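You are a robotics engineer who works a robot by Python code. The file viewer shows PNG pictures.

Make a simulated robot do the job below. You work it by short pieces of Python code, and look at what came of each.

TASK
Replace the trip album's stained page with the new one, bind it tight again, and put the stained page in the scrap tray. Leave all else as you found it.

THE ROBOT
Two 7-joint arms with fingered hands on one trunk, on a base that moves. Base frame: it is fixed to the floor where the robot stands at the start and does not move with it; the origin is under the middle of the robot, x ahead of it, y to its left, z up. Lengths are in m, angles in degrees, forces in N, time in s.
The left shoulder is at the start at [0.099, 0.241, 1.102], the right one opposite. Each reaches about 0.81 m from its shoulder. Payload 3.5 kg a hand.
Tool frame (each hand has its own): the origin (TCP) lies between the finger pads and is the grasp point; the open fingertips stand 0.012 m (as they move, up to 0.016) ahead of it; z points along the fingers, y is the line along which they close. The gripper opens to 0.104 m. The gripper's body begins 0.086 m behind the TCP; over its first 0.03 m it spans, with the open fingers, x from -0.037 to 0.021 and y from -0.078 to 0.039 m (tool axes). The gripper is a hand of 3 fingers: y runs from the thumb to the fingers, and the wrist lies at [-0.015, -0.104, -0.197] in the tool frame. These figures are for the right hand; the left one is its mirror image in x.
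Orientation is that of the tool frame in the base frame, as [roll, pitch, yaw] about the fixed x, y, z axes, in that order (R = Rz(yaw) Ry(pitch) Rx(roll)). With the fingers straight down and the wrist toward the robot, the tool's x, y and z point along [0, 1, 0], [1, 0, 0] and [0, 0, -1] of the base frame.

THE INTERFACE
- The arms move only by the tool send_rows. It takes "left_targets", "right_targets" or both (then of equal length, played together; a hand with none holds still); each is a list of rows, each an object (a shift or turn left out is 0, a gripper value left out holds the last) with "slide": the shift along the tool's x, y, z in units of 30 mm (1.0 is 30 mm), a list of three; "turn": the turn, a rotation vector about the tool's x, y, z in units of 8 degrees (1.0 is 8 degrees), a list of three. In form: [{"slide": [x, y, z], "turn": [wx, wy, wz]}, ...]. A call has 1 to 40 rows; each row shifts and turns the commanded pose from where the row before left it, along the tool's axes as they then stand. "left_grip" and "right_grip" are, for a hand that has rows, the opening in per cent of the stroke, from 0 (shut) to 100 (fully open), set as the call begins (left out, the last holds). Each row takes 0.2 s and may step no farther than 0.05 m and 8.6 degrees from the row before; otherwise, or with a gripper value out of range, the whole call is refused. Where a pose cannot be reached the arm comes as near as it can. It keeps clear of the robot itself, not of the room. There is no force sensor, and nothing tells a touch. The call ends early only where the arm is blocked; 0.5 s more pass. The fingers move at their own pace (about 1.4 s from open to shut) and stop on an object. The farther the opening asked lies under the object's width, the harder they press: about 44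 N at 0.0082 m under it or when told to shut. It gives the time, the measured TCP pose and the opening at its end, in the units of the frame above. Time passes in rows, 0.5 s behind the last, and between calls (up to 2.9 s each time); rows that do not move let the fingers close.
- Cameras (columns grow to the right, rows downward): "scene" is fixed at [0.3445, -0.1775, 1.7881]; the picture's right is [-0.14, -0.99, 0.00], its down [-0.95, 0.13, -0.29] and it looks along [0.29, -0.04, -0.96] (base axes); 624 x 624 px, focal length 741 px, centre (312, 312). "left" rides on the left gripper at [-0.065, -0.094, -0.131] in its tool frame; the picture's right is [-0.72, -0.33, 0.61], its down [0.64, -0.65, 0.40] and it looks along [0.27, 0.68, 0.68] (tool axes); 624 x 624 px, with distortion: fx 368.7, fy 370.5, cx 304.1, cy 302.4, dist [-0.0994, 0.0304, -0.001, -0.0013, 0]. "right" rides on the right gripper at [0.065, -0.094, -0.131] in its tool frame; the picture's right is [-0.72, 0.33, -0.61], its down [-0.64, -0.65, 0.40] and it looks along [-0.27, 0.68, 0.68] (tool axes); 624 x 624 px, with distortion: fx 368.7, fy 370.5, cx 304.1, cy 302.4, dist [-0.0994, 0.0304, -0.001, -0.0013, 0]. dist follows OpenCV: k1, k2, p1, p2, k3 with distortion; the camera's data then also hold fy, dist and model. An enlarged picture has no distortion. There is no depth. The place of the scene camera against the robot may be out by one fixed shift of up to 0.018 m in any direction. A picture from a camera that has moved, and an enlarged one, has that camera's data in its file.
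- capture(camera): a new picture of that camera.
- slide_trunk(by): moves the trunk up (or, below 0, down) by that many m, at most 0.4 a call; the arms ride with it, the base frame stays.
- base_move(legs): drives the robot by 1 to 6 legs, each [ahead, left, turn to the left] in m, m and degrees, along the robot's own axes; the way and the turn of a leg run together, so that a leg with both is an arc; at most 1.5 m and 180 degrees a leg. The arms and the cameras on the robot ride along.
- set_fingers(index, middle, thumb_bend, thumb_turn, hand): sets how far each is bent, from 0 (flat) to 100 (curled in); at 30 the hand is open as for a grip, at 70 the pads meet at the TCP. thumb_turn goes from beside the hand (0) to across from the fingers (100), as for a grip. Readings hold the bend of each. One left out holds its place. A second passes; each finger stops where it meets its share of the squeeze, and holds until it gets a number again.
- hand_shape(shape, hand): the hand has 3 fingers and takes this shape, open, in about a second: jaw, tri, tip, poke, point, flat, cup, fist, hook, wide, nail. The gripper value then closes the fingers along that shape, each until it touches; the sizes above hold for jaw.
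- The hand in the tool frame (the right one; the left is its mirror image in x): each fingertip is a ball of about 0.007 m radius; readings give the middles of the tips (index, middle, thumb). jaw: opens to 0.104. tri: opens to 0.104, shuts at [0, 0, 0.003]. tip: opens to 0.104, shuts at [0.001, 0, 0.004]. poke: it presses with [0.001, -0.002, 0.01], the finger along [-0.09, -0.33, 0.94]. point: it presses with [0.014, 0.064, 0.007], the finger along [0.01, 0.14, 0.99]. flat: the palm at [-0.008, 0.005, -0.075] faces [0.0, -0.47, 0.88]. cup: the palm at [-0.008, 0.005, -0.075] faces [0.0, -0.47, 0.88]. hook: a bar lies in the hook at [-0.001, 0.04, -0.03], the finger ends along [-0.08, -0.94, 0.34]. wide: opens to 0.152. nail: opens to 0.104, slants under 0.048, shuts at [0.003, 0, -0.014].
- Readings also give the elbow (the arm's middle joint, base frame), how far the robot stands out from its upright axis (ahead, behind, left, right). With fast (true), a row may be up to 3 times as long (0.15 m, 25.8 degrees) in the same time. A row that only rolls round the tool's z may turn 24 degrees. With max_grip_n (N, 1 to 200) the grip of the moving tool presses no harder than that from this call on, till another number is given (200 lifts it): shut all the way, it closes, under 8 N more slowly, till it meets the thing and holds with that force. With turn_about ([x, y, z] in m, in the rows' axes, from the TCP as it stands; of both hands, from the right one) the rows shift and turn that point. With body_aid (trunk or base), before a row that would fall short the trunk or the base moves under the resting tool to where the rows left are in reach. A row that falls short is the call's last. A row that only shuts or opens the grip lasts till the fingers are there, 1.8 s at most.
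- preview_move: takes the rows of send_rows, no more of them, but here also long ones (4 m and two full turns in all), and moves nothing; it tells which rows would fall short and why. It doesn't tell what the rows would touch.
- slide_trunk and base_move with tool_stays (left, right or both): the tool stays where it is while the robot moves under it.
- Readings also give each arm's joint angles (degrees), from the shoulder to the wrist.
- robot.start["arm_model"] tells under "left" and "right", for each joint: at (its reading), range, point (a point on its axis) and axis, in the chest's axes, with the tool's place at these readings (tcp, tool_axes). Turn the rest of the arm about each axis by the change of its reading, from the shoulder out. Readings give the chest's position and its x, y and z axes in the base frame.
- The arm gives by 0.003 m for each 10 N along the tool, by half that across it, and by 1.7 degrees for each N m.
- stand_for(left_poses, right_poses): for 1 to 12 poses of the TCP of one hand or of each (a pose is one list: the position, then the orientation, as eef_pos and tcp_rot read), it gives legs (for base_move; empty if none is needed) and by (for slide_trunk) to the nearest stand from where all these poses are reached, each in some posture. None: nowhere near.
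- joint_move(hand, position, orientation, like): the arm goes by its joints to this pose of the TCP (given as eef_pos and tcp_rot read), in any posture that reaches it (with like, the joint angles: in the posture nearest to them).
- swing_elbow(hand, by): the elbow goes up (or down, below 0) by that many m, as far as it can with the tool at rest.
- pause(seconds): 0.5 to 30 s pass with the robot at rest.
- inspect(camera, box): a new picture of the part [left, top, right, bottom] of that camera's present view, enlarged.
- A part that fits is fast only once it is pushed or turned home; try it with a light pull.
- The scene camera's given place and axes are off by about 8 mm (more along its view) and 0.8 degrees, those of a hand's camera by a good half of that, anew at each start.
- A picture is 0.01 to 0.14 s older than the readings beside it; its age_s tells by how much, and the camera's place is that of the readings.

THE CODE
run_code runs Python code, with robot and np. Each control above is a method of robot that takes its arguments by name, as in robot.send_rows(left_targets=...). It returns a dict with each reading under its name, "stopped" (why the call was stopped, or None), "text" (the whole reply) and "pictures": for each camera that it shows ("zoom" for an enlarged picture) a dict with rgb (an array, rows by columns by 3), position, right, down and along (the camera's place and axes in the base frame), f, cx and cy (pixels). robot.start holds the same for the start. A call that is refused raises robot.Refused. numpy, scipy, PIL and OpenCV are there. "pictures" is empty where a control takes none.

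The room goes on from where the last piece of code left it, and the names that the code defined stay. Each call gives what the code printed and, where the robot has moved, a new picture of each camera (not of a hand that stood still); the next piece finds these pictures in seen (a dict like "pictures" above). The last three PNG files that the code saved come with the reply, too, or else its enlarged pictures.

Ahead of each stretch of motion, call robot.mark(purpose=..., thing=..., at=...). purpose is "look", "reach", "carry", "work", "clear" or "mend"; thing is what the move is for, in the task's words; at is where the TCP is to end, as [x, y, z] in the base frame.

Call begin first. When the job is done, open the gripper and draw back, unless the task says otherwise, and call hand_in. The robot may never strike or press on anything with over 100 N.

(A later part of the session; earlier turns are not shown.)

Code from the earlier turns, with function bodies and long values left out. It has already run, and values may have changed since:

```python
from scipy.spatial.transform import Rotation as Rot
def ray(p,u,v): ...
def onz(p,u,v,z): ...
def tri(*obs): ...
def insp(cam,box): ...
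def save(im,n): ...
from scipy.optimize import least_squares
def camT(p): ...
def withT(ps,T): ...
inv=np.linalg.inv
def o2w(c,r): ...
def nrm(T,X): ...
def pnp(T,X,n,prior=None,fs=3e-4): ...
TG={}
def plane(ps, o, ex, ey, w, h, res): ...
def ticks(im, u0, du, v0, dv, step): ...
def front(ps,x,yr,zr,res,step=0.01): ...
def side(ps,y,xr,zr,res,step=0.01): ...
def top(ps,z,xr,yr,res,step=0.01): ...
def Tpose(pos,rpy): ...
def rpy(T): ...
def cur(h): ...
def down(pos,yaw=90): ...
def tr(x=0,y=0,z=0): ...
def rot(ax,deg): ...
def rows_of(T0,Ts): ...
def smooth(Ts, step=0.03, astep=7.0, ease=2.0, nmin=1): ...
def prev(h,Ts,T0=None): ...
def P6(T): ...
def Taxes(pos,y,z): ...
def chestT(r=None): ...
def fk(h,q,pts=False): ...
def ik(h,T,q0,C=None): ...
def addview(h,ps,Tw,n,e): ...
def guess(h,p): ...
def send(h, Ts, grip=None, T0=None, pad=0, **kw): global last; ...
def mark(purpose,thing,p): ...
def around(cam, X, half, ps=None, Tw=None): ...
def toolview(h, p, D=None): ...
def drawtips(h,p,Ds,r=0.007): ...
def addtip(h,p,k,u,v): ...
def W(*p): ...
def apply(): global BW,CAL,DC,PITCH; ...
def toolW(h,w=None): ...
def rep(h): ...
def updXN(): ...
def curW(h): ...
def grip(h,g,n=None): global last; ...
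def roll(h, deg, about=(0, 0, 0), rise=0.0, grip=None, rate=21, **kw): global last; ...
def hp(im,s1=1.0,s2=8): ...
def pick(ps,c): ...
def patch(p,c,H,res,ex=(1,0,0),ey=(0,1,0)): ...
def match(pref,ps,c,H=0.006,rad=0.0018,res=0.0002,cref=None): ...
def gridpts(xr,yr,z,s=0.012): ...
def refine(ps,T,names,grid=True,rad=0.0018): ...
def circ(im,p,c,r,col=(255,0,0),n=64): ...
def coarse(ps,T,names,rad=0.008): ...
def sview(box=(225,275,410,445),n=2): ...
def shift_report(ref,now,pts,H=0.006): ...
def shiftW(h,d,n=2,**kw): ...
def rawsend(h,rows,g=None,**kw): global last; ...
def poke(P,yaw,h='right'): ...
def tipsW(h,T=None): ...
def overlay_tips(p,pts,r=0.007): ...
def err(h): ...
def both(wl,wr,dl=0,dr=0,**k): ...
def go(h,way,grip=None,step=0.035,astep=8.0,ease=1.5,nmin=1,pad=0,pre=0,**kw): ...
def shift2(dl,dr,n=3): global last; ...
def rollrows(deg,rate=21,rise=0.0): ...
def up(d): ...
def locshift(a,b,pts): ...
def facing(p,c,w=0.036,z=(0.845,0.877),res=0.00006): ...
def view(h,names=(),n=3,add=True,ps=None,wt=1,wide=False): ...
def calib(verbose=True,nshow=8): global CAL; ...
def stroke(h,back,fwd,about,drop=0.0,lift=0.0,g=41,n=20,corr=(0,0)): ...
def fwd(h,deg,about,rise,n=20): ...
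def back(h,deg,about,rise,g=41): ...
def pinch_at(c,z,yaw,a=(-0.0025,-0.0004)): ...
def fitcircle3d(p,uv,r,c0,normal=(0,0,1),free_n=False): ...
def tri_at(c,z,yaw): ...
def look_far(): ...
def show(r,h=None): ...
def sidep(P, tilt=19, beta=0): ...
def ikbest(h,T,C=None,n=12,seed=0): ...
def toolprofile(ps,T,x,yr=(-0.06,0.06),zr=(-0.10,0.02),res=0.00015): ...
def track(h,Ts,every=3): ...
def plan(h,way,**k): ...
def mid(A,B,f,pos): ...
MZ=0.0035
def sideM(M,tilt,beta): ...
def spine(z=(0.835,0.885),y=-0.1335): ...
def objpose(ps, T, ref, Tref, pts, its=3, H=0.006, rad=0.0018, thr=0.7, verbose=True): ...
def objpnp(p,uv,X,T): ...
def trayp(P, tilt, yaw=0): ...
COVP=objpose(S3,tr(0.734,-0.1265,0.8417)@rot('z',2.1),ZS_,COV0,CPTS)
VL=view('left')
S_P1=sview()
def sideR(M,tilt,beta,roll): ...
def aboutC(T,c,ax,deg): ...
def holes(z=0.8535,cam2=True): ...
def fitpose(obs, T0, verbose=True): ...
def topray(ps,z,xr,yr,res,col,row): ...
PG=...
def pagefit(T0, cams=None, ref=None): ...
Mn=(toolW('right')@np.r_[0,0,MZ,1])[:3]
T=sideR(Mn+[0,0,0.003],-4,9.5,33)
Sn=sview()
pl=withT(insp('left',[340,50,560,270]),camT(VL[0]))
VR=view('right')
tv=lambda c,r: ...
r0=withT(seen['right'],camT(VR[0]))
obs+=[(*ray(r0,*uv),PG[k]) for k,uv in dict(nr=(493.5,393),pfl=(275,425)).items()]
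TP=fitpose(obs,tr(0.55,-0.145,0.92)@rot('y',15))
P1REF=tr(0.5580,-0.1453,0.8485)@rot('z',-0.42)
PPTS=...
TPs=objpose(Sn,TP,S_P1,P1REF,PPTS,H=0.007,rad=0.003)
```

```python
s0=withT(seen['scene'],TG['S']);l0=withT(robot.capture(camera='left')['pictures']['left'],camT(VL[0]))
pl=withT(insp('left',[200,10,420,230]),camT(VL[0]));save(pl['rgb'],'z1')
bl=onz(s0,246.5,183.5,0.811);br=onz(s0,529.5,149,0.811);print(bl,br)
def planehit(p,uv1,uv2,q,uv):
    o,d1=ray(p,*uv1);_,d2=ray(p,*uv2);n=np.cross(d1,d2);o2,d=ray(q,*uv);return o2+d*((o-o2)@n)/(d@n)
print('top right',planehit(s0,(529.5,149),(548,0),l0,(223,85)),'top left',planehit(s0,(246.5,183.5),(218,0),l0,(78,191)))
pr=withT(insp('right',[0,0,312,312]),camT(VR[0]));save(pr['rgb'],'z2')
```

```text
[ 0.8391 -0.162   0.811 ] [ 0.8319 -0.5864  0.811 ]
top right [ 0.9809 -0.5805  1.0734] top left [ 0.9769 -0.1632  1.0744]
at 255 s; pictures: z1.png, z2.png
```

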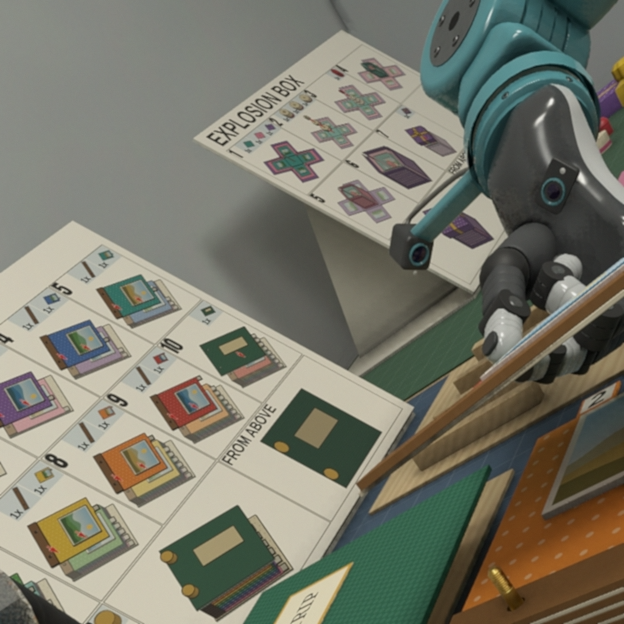

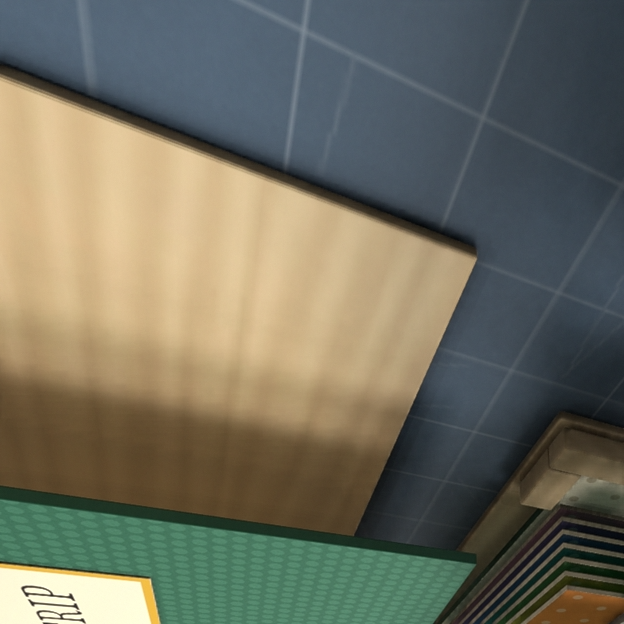

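```python
TP=TPs;IH=inv(toolW('right'))@TP
def hand_for(Tp): return Tp@inv(IH)
def pitched(Tp,deg,about=(0,0.011,-0.0015)): return Tp@tr(*about)@rot('x',deg)@tr(*(-np.array(about)))
def sheetclear(T):
    c=(T@np.r_[0.065,-0.094,-0.131,1])[:3];return round(((0.835+0.55*(c[2]-0.811))-c[0])*0.876,3)
def sideparams(T):
    z=T[:3,2];tilt=-np.degrees(np.arcsin(z[2]));beta=np.degrees(np.arctan2(z[0],z[1]));R=inv(sidep([0,0,0],tilt,beta))@T
    return (T@np.r_[0,0,MZ,1])[:3].round(4),round(tilt,1),round(beta,1),round(np.degrees(np.arctan2(R[1,0],R[0,0])),1)
PF1=tr(0.735,-0.148,0.8446)@rot('z',-6)
Ph=tr(0,0,0.018)@pitched(PF1,-2)
Pm=tr(0.62,-0.150,0.895)@rot('z',-1)@rot('x',2)
Pm2=tr(0.705,-0.148,0.885)@rot('z',-5)
way=[hand_for(p) for p in (Pm,Pm2,Ph)]
for T in way: print(sideparams(T),sheetclear(T))
Ts=plan('right',way,step=0.02,astep=3)
for T in Ts[::2]:
    P=T@IH;print(P[:3,3].round(3),rpy(P).round(1),'low corner',min((P@np.r_[PG[k],1])[2] for k in ('fl','nl','nr','fr')).round(4))
```

```text
(array([ 0.6869, -0.3039,  0.8904]), np.float64(3.1), np.float64(14.3), np.float64(25.3)) 0.143
(array([ 0.7609, -0.3063,  0.8857]), np.float64(5.1), np.float64(18.3), np.float64(24.8)) 0.088
(array([ 0.7882, -0.3071,  0.8691]), np.float64(7.0), np.float64(19.3), np.float64(24.4)) 0.061
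11 every row is in reach
[ 0.555 -0.153  0.916] [10.   5.4  4. ] low corner 0.8833
[ 0.585 -0.151  0.907] [5.9 2.8 1.4] low corner 0.8882
[ 0.624 -0.15   0.895] [ 1.9  0.  -1.2] low corner 0.8898
[ 0.67  -0.149  0.89 ] [ 0.8  0.  -3.3] low corner 0.8881
[ 0.714 -0.148  0.881] [-0.6  0.  -5.3] low corner 0.8807
[ 0.735 -0.148  0.863] [-2. -0. -6.] low corner 0.8626
at 255 s; pictures: scene
```

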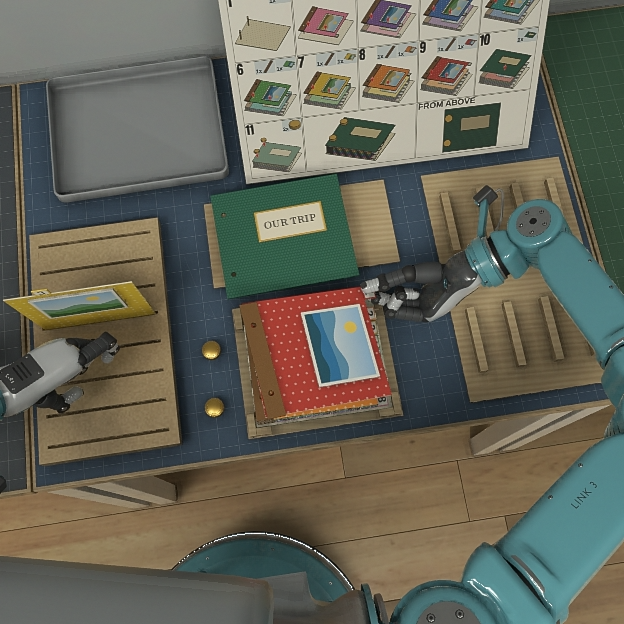

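```python
way=[hand_for(tr(0,0,0.006)@Pm),hand_for(tr(0,0,0.005)@Pm2),hand_for(Ph)]
mark('carry','red page',hand_for(PF1))
go('right',way,step=0.016,astep=2.5,ease=2.5)
VR=view('right')
Sn=sview((190,160,420,330),2)
TP=objpose(Sn,toolW('right')@IH,S_P1,P1REF,PPTS,H=0.007,rad=0.004)
TPr=objpose(VR,TP,S_P1,P1REF,PPTS,H=0.007,rad=0.003)
save(top(Sn,0.863,(0.62,0.84),(-0.37,-0.10),0.0002),'z1')
print([(k,(TP@np.r_[PG[k],1])[:3].round(4)) for k in ('fl','nl','nr','fr')])
```

```text
15 rows
right W [ 0.7882 -0.3136  0.8703] [-97.65  23.77 -22.82] w 0.0 tip [70.0, 100.0, 72.0, 100.0] q [89.9, 27.3, -89.4, 12.5, 140.6, -93.2, 103.0] 
   tips [[0.0012, 0.0065, 0.0041], [-0.0092, -0.0019, -0.0581], [0.0016, -0.0037, 0.002]]
t 258.2 stopped None chest [0.2137, -0.0398, 1.1089]
right pts 0 13 med 0.07 max 1.14 mrad vs guess: deg [ 0.04  0.01 -0.07] mm [-0.3  0.6  0.1]
tool by camera [ 0.7879 -0.3131  0.8703] [-97.65  23.71 -22.77]
few 3
few 0
[('fl', array([ 0.8124, -0.1477,  0.8633])), ('nl', array([ 0.6633, -0.1313,  0.8621])), ('nr', array([ 0.646 , -0.2883,  0.8678])), ('fr', array([ 0.7951, -0.3047,  0.869 ]))]
at 258 s; pictures: scene, right, z1.png
```

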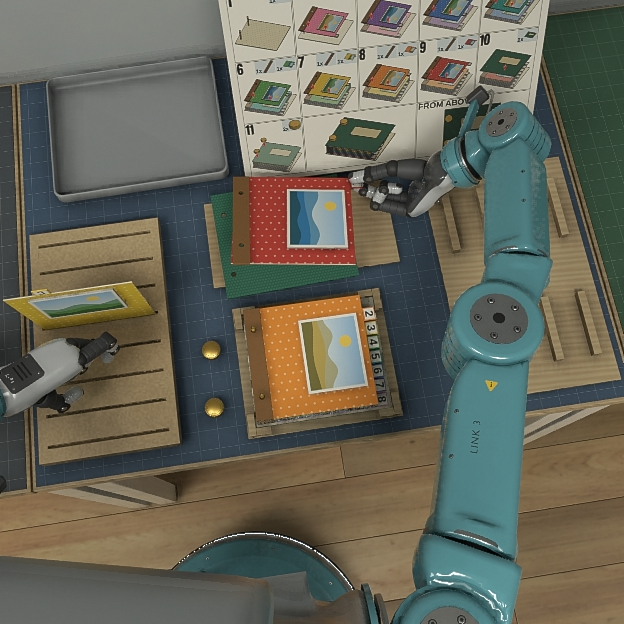

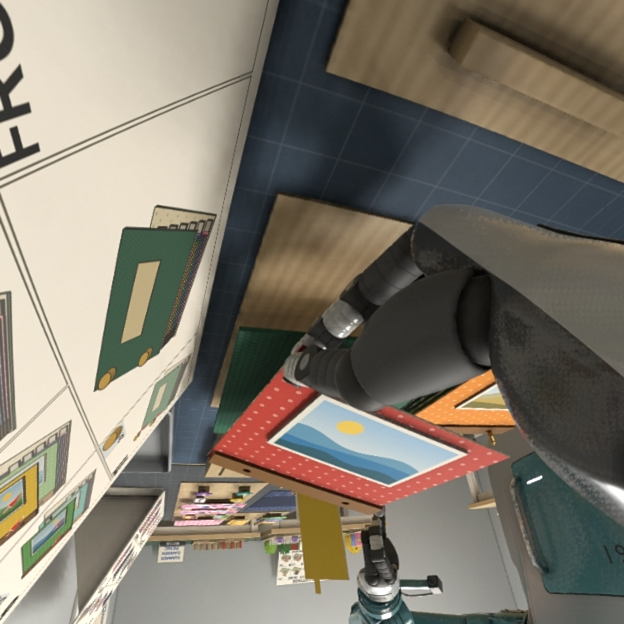

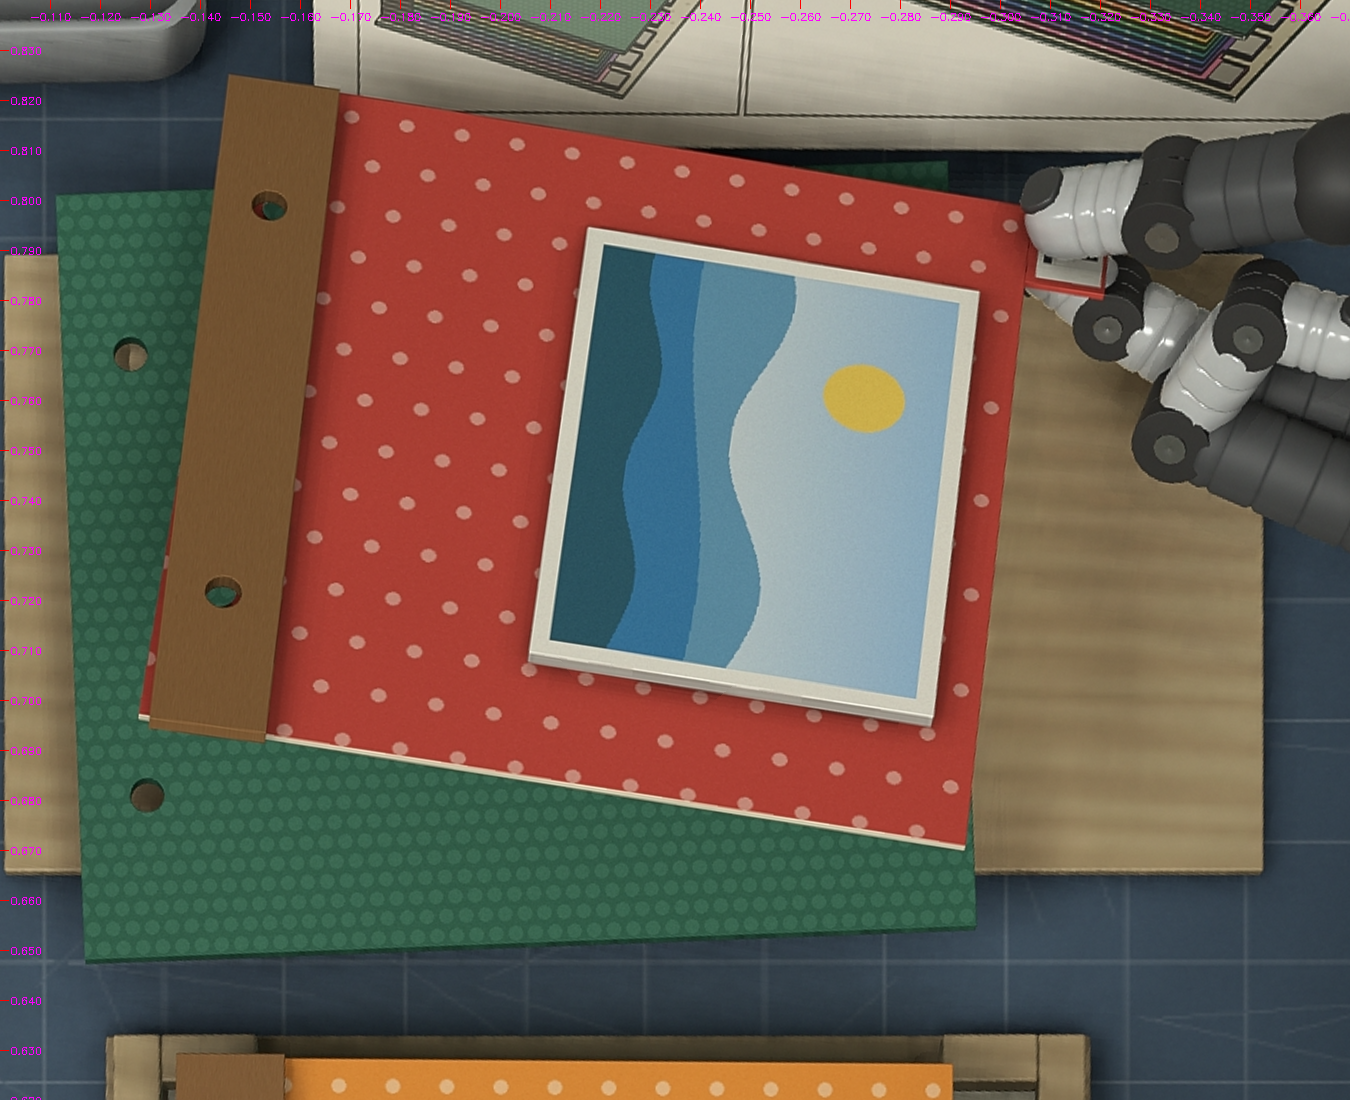

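```python
tv=lambda c,r:topray(Sn,0.863,(0.62,0.84),(-0.37,-0.10),0.0002,c,r)
obs=[(*tv(*uv),PG[k]) for k,uv in dict(nl=(139,715),nr=(965,845),pfl=(588,227),pfr=(979,291),pnr=(932,717),pnl=(529,653)).items()]
r0=withT(seen['right'],camT(VR[0]))
obs+=[(*ray(r0,*uv),PG[k]) for k,uv in dict(nr=(508,458),pfl=(268,443),pnl=(387,486),pnr=(468,452)).items()]
TP=fitpose(obs,toolW('right')@IH)
TP=objpose(Sn,TP,S_P1,P1REF,PPTS,H=0.007,rad=0.003)
TPr=objpose(VR,TP,S_P1,P1REF,PPTS,H=0.007,rad=0.003)
print([(k,(TP@np.r_[PG[k],1])[:3].round(4)) for k in ('fl','nl','nr','fr')])
print('tips in page frame',[(inv(TP)@np.r_[t,1])[:3].round(4) for t in tipsW('right')])
print(sideparams(toolW('right')))
```

```text
fit [ 0.7459 -0.1508  0.8945] [ 2.44 16.24 -7.44] res [0.13 0.46 0.1  0.12 0.2  0.06 0.69 1.36 1.51 1.07]
obj pts 22 med 0.02 [ 0.7459 -0.1508  0.8948] [ 2.61 16.47 -7.36]
obj pts 21 med 0.09 [ 0.7455 -0.1508  0.895 ] [ 2.56 16.4  -7.38]
[('fl', array([ 0.8187, -0.1492,  0.874 ])), ('nl', array([ 0.6761, -0.1308,  0.9166])), ('nr', array([ 0.6538, -0.287 ,  0.9097])), ('fr', array([ 0.7965, -0.3055,  0.8671]))]
tips in page frame [array([ 0.068 , -0.1524, -0.0057]), array([ 0.0445, -0.2093,  0.0102]), array([ 0.0694, -0.1538,  0.0046])]
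(array([ 0.789 , -0.3098,  0.8699]), np.float64(7.0), np.float64(19.7), np.float64(23.9))
at 258 s; pictures: none, as the robot has not moved
```

```python
IH=inv(toolW('right'))@TP
Mp=(inv(TP)@toolW('right')@np.r_[0,0,MZ,1])[:3];print('M in page',Mp)
PF1=tr(0.735,-0.148,0.8450)@rot('z',-6)
W1=hand_for(tr(0,0,0.010)@pitched(PF1,-3));print(sideparams(W1))
m,t,b,r=sideparams(W1)
M_2=(pitched(PF1,-3)@np.r_[Mp,1])[:3];M_3=(PF1@np.r_[Mp,1])[:3]
way=[W1,sideR(M_2,t+5,b,r),sideR(M_3,23,b,r)]
for T in way: print(sideparams(T),sheetclear(T))
Ts=plan('right',way,step=0.005,astep=3)
```

```text
M in page [ 0.0677 -0.1522  0.0009]
(array([ 0.7864, -0.3061,  0.8645]), np.float64(8.7), np.float64(19.9), np.float64(6.4))
(array([ 0.7864, -0.3061,  0.8645]), np.float64(8.7), np.float64(19.9), np.float64(6.4)) 0.093
(array([ 0.7864, -0.3061,  0.8545]), np.float64(13.7), np.float64(19.9), np.float64(6.4)) 0.09
(array([ 0.7864, -0.3065,  0.8459]), np.float64(23.0), np.float64(19.9), np.float64(6.4)) 0.088
13 every row is in reach
at 258 s; pictures: scene
```

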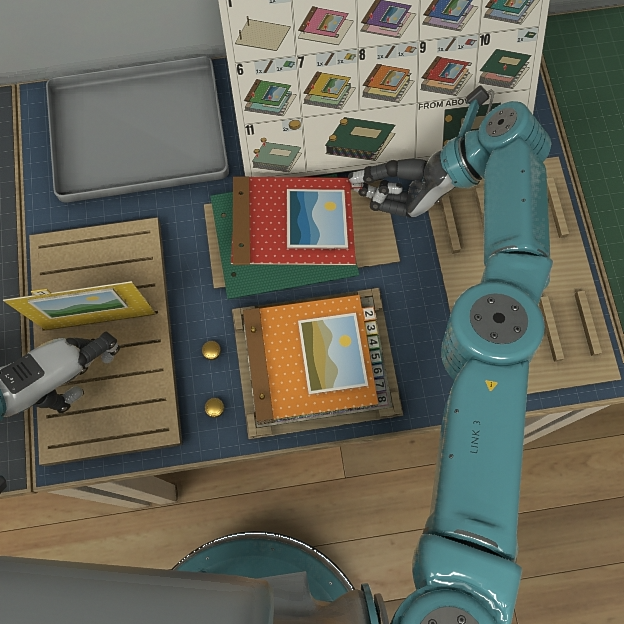

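```python
go('right',way,step=0.005,astep=3)
VR=view('right')
Sn=sview((190,160,420,330),2)
TP=objpose(Sn,PF1,S_P1,P1REF,PPTS,H=0.007,rad=0.004)
TPr=objpose(VR,TP,S_P1,P1REF,PPTS,H=0.007,rad=0.003)
save(top(Sn,0.8446,(0.62,0.84),(-0.37,-0.10),0.0002),'z1')
print([(k,(TP@np.r_[PG[k],1])[:3].round(4)) for k in ('fl','nl','nr','fr')])
print('tips in page frame',[(inv(TP)@np.r_[t,1])[:3].round(4) for t in tipsW('right')])
save(insp('left',[250,120,430,300])['rgb'],'z2')
```

```text
13 rows
right W [ 0.7846 -0.3073  0.846 ] [-113.22    6.16  -22.45] w 0.0 tip [69.0, 100.0, 72.0, 100.0] q [96.2, 42.8, -98.2, 54.9, 123.6, -67.0, 115.9] 
   tips [[0.0004, 0.0071, 0.0039], [-0.0092, -0.0019, -0.0581], [0.0028, -0.003, 0.0021]]
t 261.3 stopped None chest [0.2146, -0.0395, 1.1082]
right pts 0 15 med 0.16 max 1.33 mrad vs guess: deg [-0.25 -0.19 -0.09] mm [ 0.2 -1.1 -0.8]
tool by camera [ 0.7851 -0.3076  0.8456] [-112.9     6.18  -22.44]
obj pts 22 med 0.01 [ 0.7343 -0.1476  0.8548] [ 1.59  6.6  -5.55]
obj pts 22 med 0.07 [ 0.734  -0.1474  0.855 ] [ 1.51  6.55 -5.57]
[('fl', array([ 0.8096, -0.1439,  0.8465])), ('nl', array([ 0.6613, -0.1295,  0.8637])), ('nr', array([ 0.6455, -0.2866,  0.8594])), ('fr', array([ 0.7938, -0.301 ,  0.8422]))]
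tips in page frame [array([ 0.0674, -0.1536, -0.0053]), array([ 0.0423, -0.2023,  0.0266]), array([ 0.0702, -0.1522,  0.0047])]
at 261 s; pictures: scene, right, z1.png, z2.png
```

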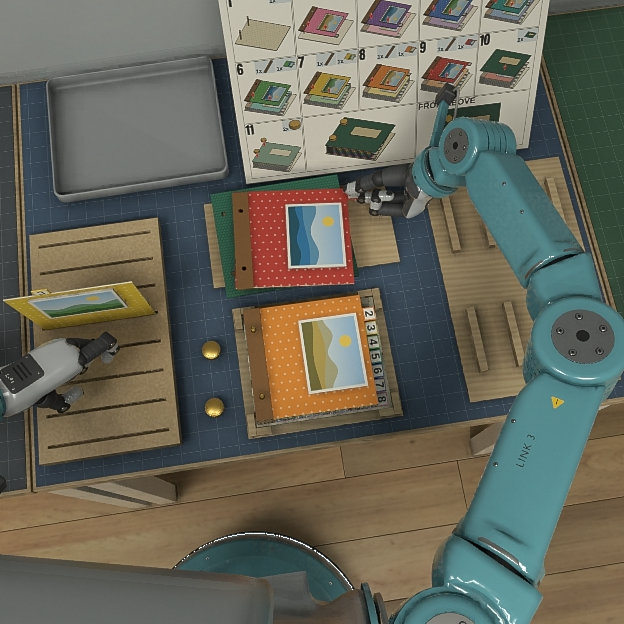

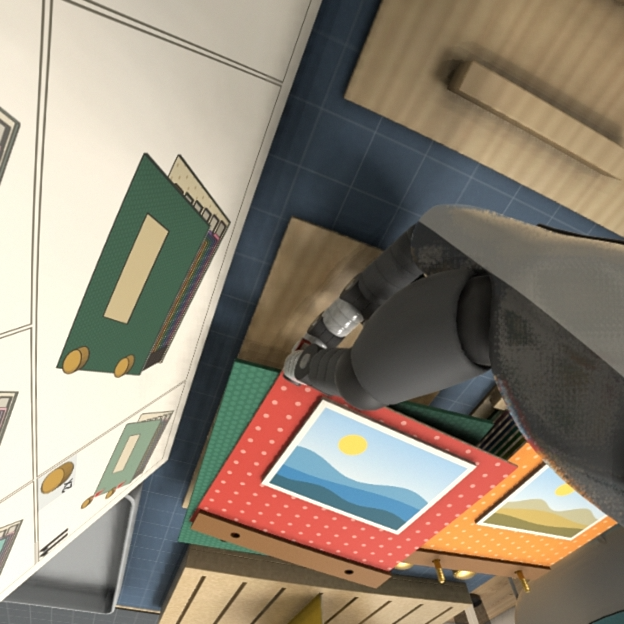

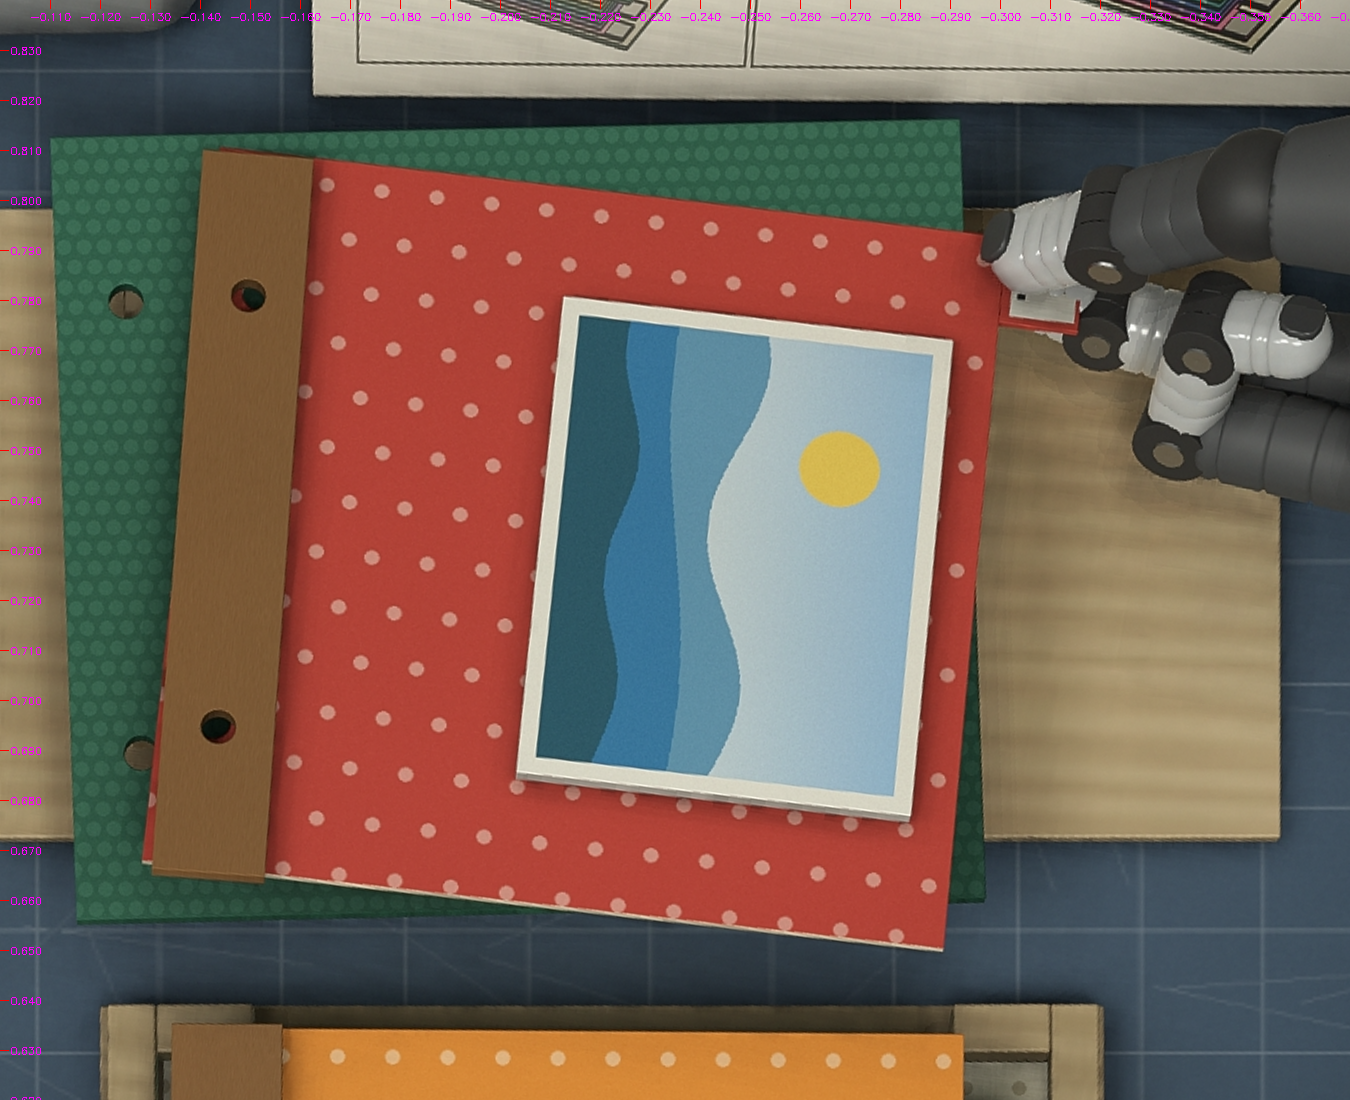

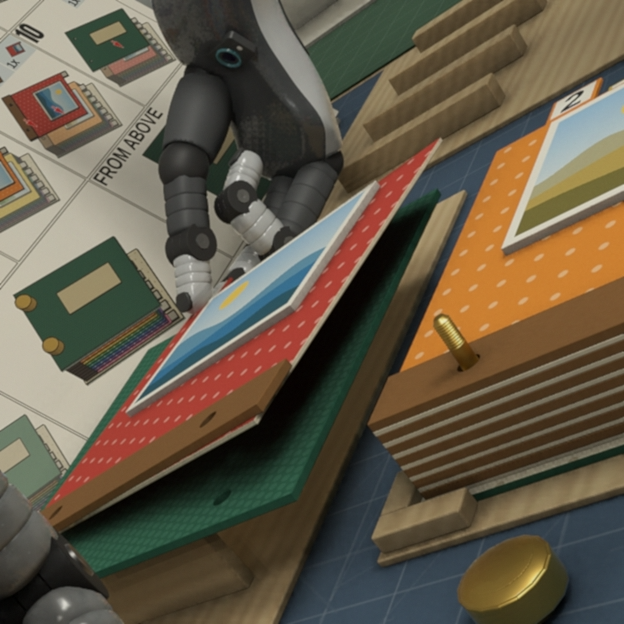

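```python
m,t,b,r=sideparams(toolW('right'));print(m,t,b,r)
go('right',[sideR(m+[0,0,0.0012],t,b,r-5)],astep=1.5,pre=1,pad=1,max_grip_n=4)
mark('clear','red page',sideR(m+[-0.012,-0.035,0.04],t,b,0))
grip('right',11)
Sn=sview((190,160,420,330),2)
TP=objpose(Sn,tr(0.734,-0.1476,0.8446)@rot('z',-5.6),S_P1,P1REF,PPTS,H=0.007,rad=0.004)
save(top(Sn,0.8446,(0.62,0.84),(-0.37,-0.10),0.0002),'z1')
save(insp('left',[250,120,430,300])['rgb'],'z2')
```

```text
[ 0.7862 -0.3046  0.8443] 22.8 19.8 6.7
6 rows
right W [ 0.7846 -0.3088  0.8471] [-113.36    1.65  -20.39] w 0.0 tip [68.0, 100.0, 70.0, 100.0] q [96.6, 44.8, -98.2, 59.3, 121.0, -63.6, 114.7] 
   tips [[0.0013, 0.008, 0.0036], [-0.0089, -0.0029, -0.0571], [0.0007, -0.0042, 0.0032]]
t 262.7 stopped None chest [0.2146, -0.0395, 1.1082]
right W [ 0.7845 -0.3086  0.8469] [-113.38    1.73  -20.41] w 0.0089 tip [64.0, 94.0, 66.0, 100.0] q [96.5, 44.7, -98.2, 59.2, 121.0, -63.6, 114.8] 
   tips [[0.0003, 0.0128, 0.0055], [-0.0085, -0.0037, -0.0487], [-0.0003, -0.0136, 0.0026]]
t 264.5 stopped None chest [0.2147, -0.0395, 1.1082]
obj pts 22 med 0.02 [ 0.734  -0.1463  0.845 ] [ 0.15 -0.68 -5.9 ]
at 264 s; pictures: scene, right, z1.png, z2.png
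```

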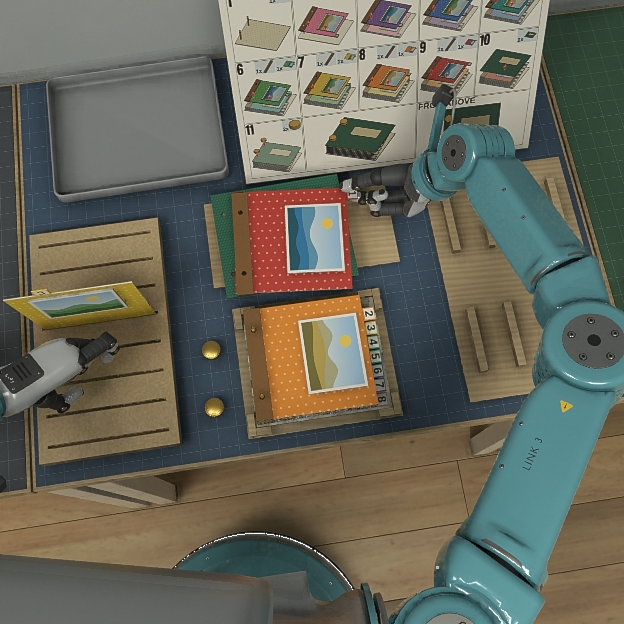

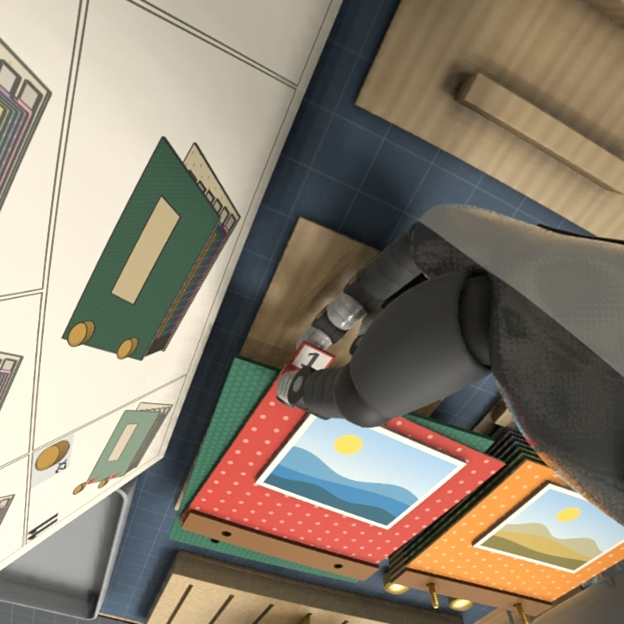

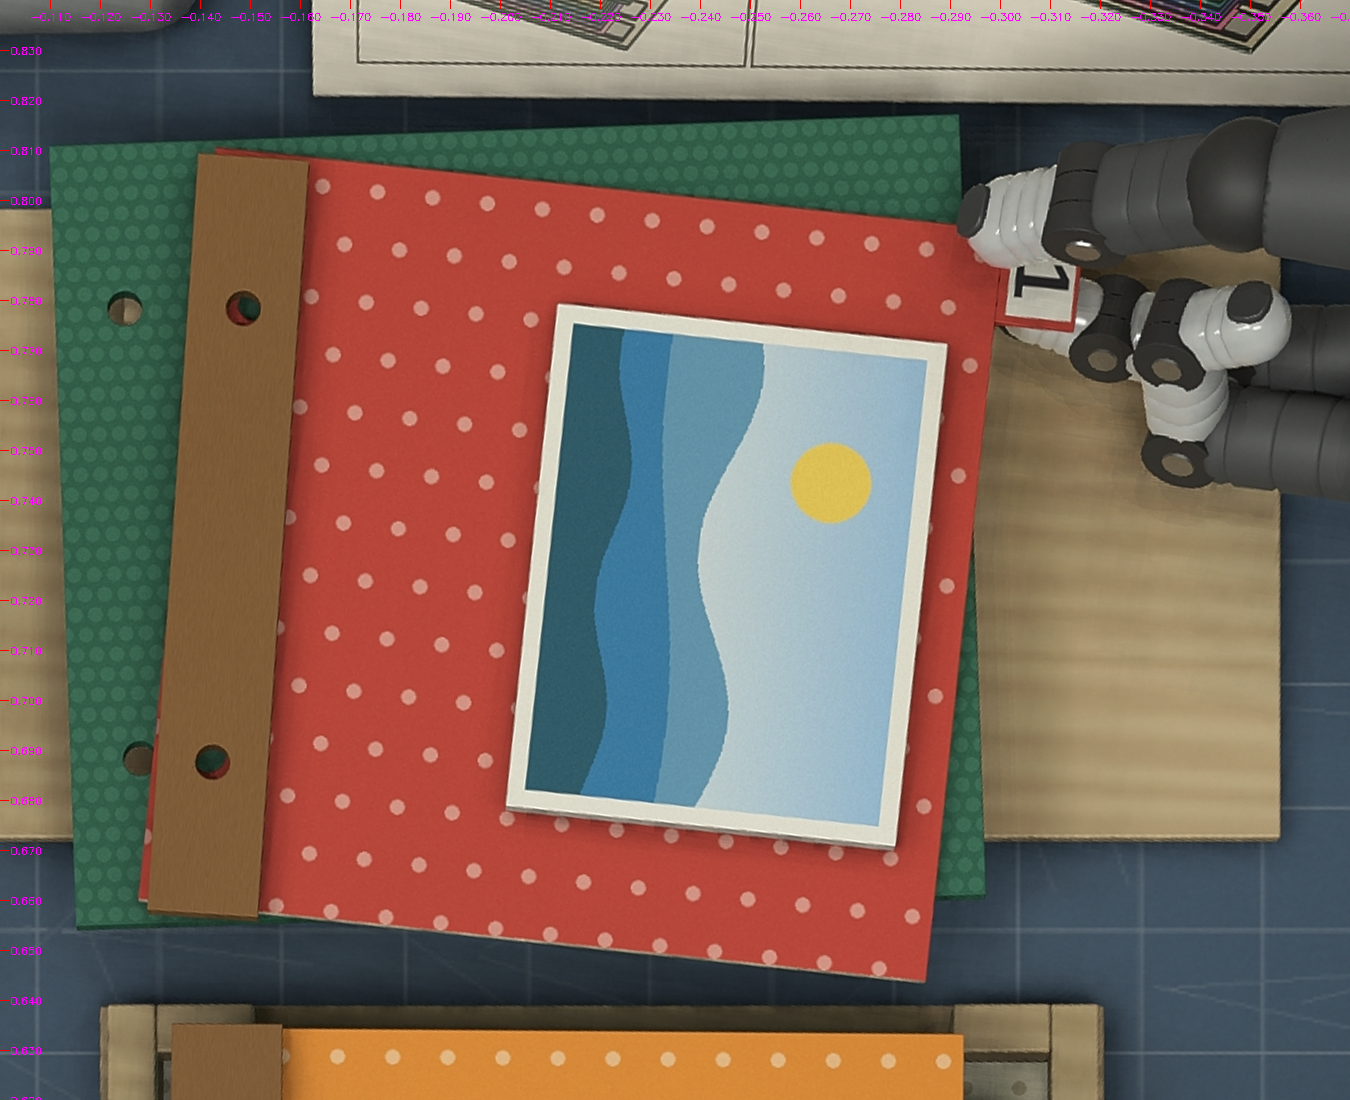

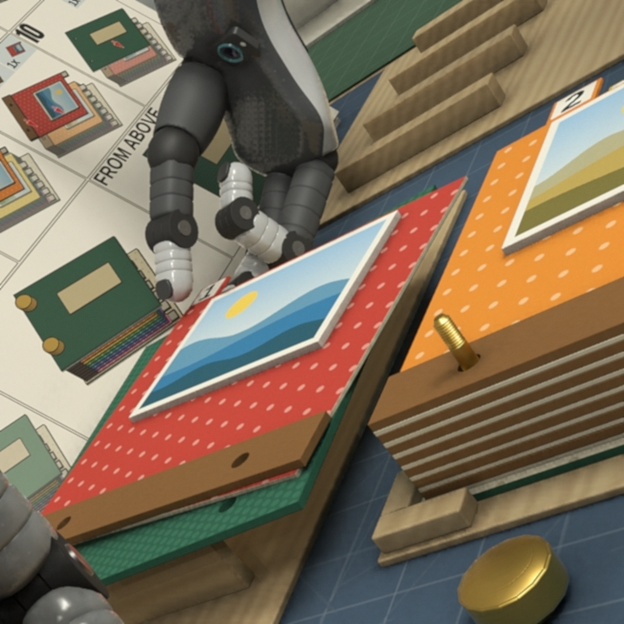

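```python
PAGE1=TP.copy()
T0=curW('right');d=np.array([-np.sin(np.radians(20)),-np.cos(np.radians(20)),0])
A=tr(*(d*0.012))@T0;B=tr(*(d*0.026+[0,0,0.002]))@T0
H2=sidep([0.612,-0.335,0.885],30,10)
way=[A,B,mid(B,H2,0.4,[0.73,-0.345,0.875]),H2]
Ts=plan('right',way,step=0.022,astep=5,ease=2.5)
go('right',way,step=0.022,astep=5,ease=2.5)
mark('reach','orange page',sidep([0.612,-0.295,0.86],30,10))
last=robot.hand_shape(shape='jaw',hand='right');show(last,'right')
last=robot.set_fingers(index=58,middle=58,thumb_bend=70,hand='right');show(last,'right')
VR=view('right')
s=around('scene',[0.605,-0.365,0.875],30);save(s['rgb'],'z1')
l=around('left',[0.605,-0.36,0.875],36,VL);save(l['rgb'],'z2')
r_=withT(insp('right',[230,180,450,400]),camT(VR[0]));save(r_['rgb'],'z3')
```

```text
12 every row is in reach
12 rows
right W [ 0.6122 -0.3341  0.8852] [-119.6    -0.33  -10.21] w 0.0088 tip [64.0, 93.0, 66.0, 100.0] q [106.1, 76.1, -101.1, 107.3, 107.2, -67.5, 125.4] 
   tips [[0.0003, 0.0128, 0.0055], [-0.009, -0.0036, -0.0473], [0.0002, -0.0149, 0.0034]]
t 267.4 stopped None chest [0.2153, -0.0397, 1.1069]
right W [ 0.6122 -0.334   0.8853] [-119.6    -0.3   -10.19] w 0.0951 jaw [30.0, 35.0, 35.0, 98.0] q [106.1, 76.1, -101.1, 107.2, 107.3, -67.5, 125.4] 
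   tips [[0.0057, 0.0574, 0.0031], [-0.0108, 0.0526, 0.004], [-0.0007, -0.0579, 0.0026]]
t 268.3 stopped None chest [0.2152, -0.0397, 1.1069]
right W [ 0.6121 -0.3339  0.8853] [-119.6   -0.3  -10.2] w 0.0723 fingers [39.0, 41.0, 36.0, 98.0] q [106.1, 76.1, -101.1, 107.2, 107.3, -67.5, 125.4] 
   tips [[0.0073, 0.0451, 0.0059], [-0.0122, 0.0451, 0.0045], [0.0021, -0.0424, 0.005]]
t 269.9 stopped None chest [0.2152, -0.0397, 1.1069]
right pts 0 30 med 0.46 max 1.14 mrad vs guess: deg [-0.01  0.08 -0.1 ] mm [ 0.4 -0.2  0.4]
tool by camera [ 0.6123 -0.3343  0.8858] [-119.62   -0.26  -10.07]
at 270 s; pictures: scene, right, z1.png, z2.png, z3.png
```

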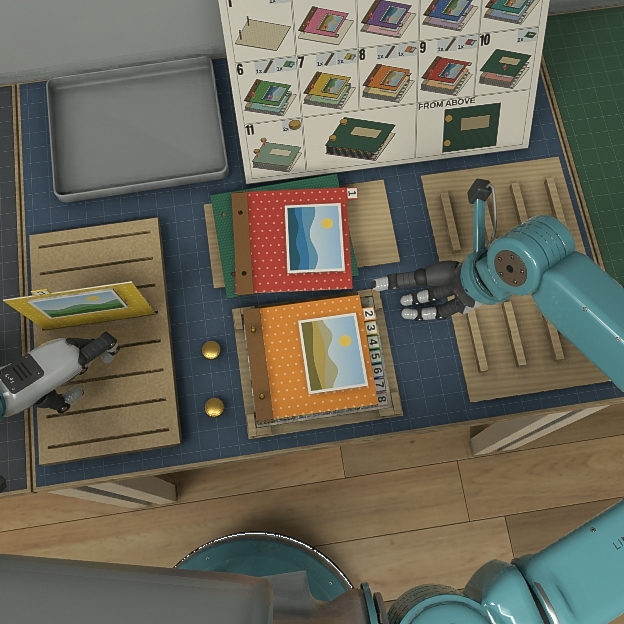

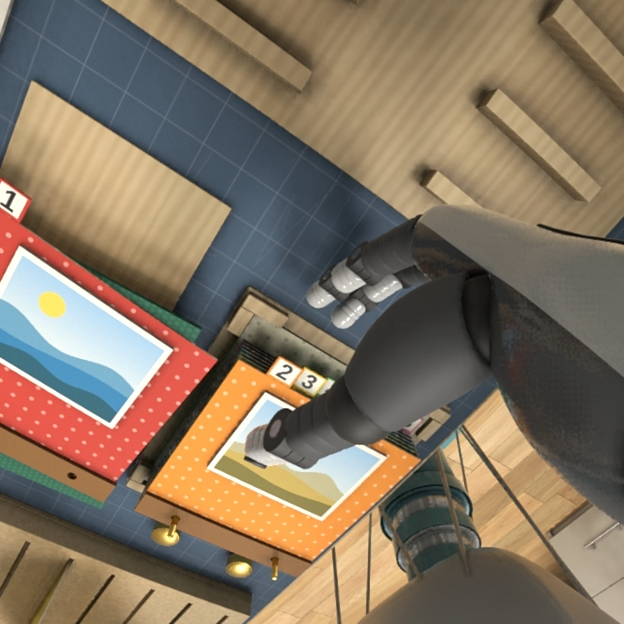

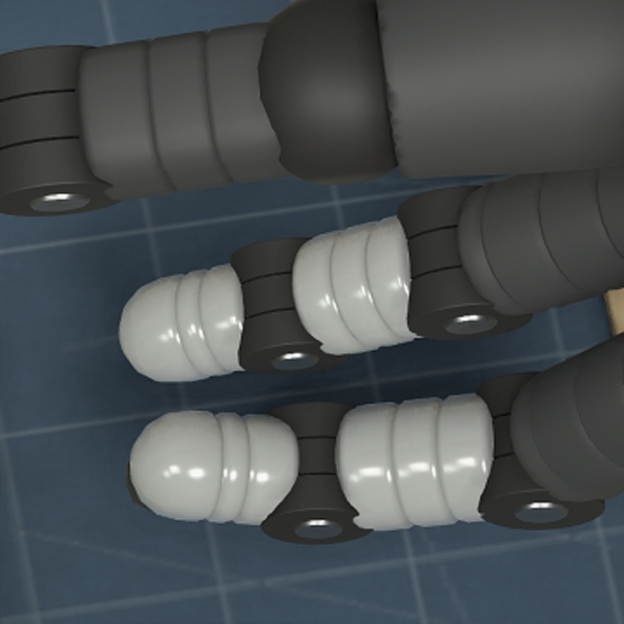

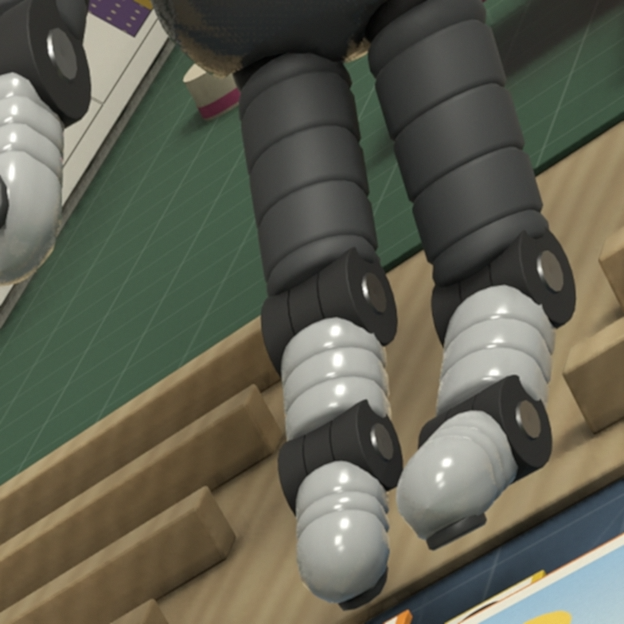

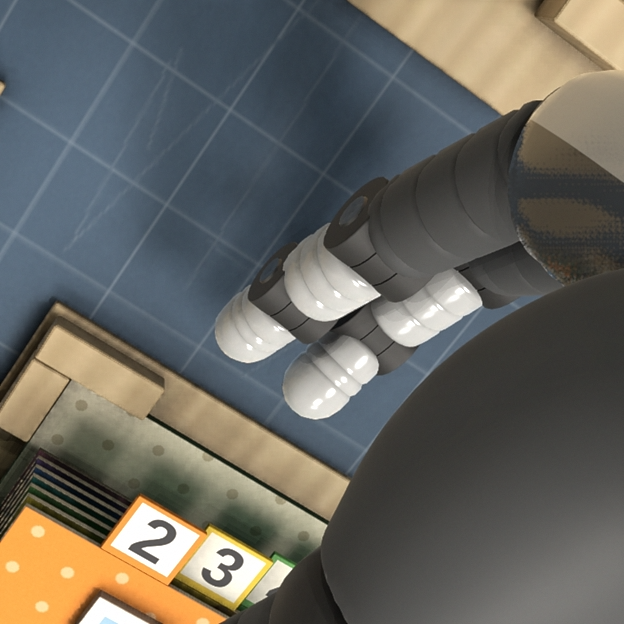

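```python
Tt=toolW('right')
def intool(a,b,T=None):
    X,res=tri(a,b);return (inv(Tt if T is None else T)@np.r_[X,1])[:3].round(4),res
for n,a,b in [('iDIP',(295,360),(382,441)),('iPIP',(471,321),(373,292)),('mDIP',(317,529),(529,418)),('mPIP',(545,511),(550,270)),('itip',(172,330),(342,556)),('mtip',(184,466),(443,492))]:
    print(n,intool((s,*a),(l,*b)))
print('ball radius',(s['position']-np.array([0.605,-0.35,0.845]))@s['along']/s['f']*54, (l['position']-np.array([0.615,-0.35,0.845]))@l['along']/l['f']*45.5)
Sn=sview();S_P2=Sn
save(top(Sn,0.844,(0.47,0.65),(-0.33,-0.125),0.00016),'z1')
save(top(VR,0.844,(0.55,0.65),(-0.33,-0.27),0.00008),'z2')
```

```text
iDIP (array([ 0.0002,  0.0458, -0.0113]), [0.1, 0.1])
iPIP (array([ 0.0008,  0.0419, -0.0366]), [0.2, 0.2])
mDIP (array([-0.0198,  0.0553, -0.0101]), [0.2, 0.2])
mPIP (array([-0.0199,  0.0593, -0.0394]), [0.1, 0.1])
itip (array([0.0068, 0.0463, 0.0059]), [0.1, 0.1])
mtip (array([-0.0119,  0.0456,  0.0043]), [0.1, 0.1])
ball radius -0.006975884880385631 -0.007267794945854222
at 270 s; pictures: z1.png, z2.png
```

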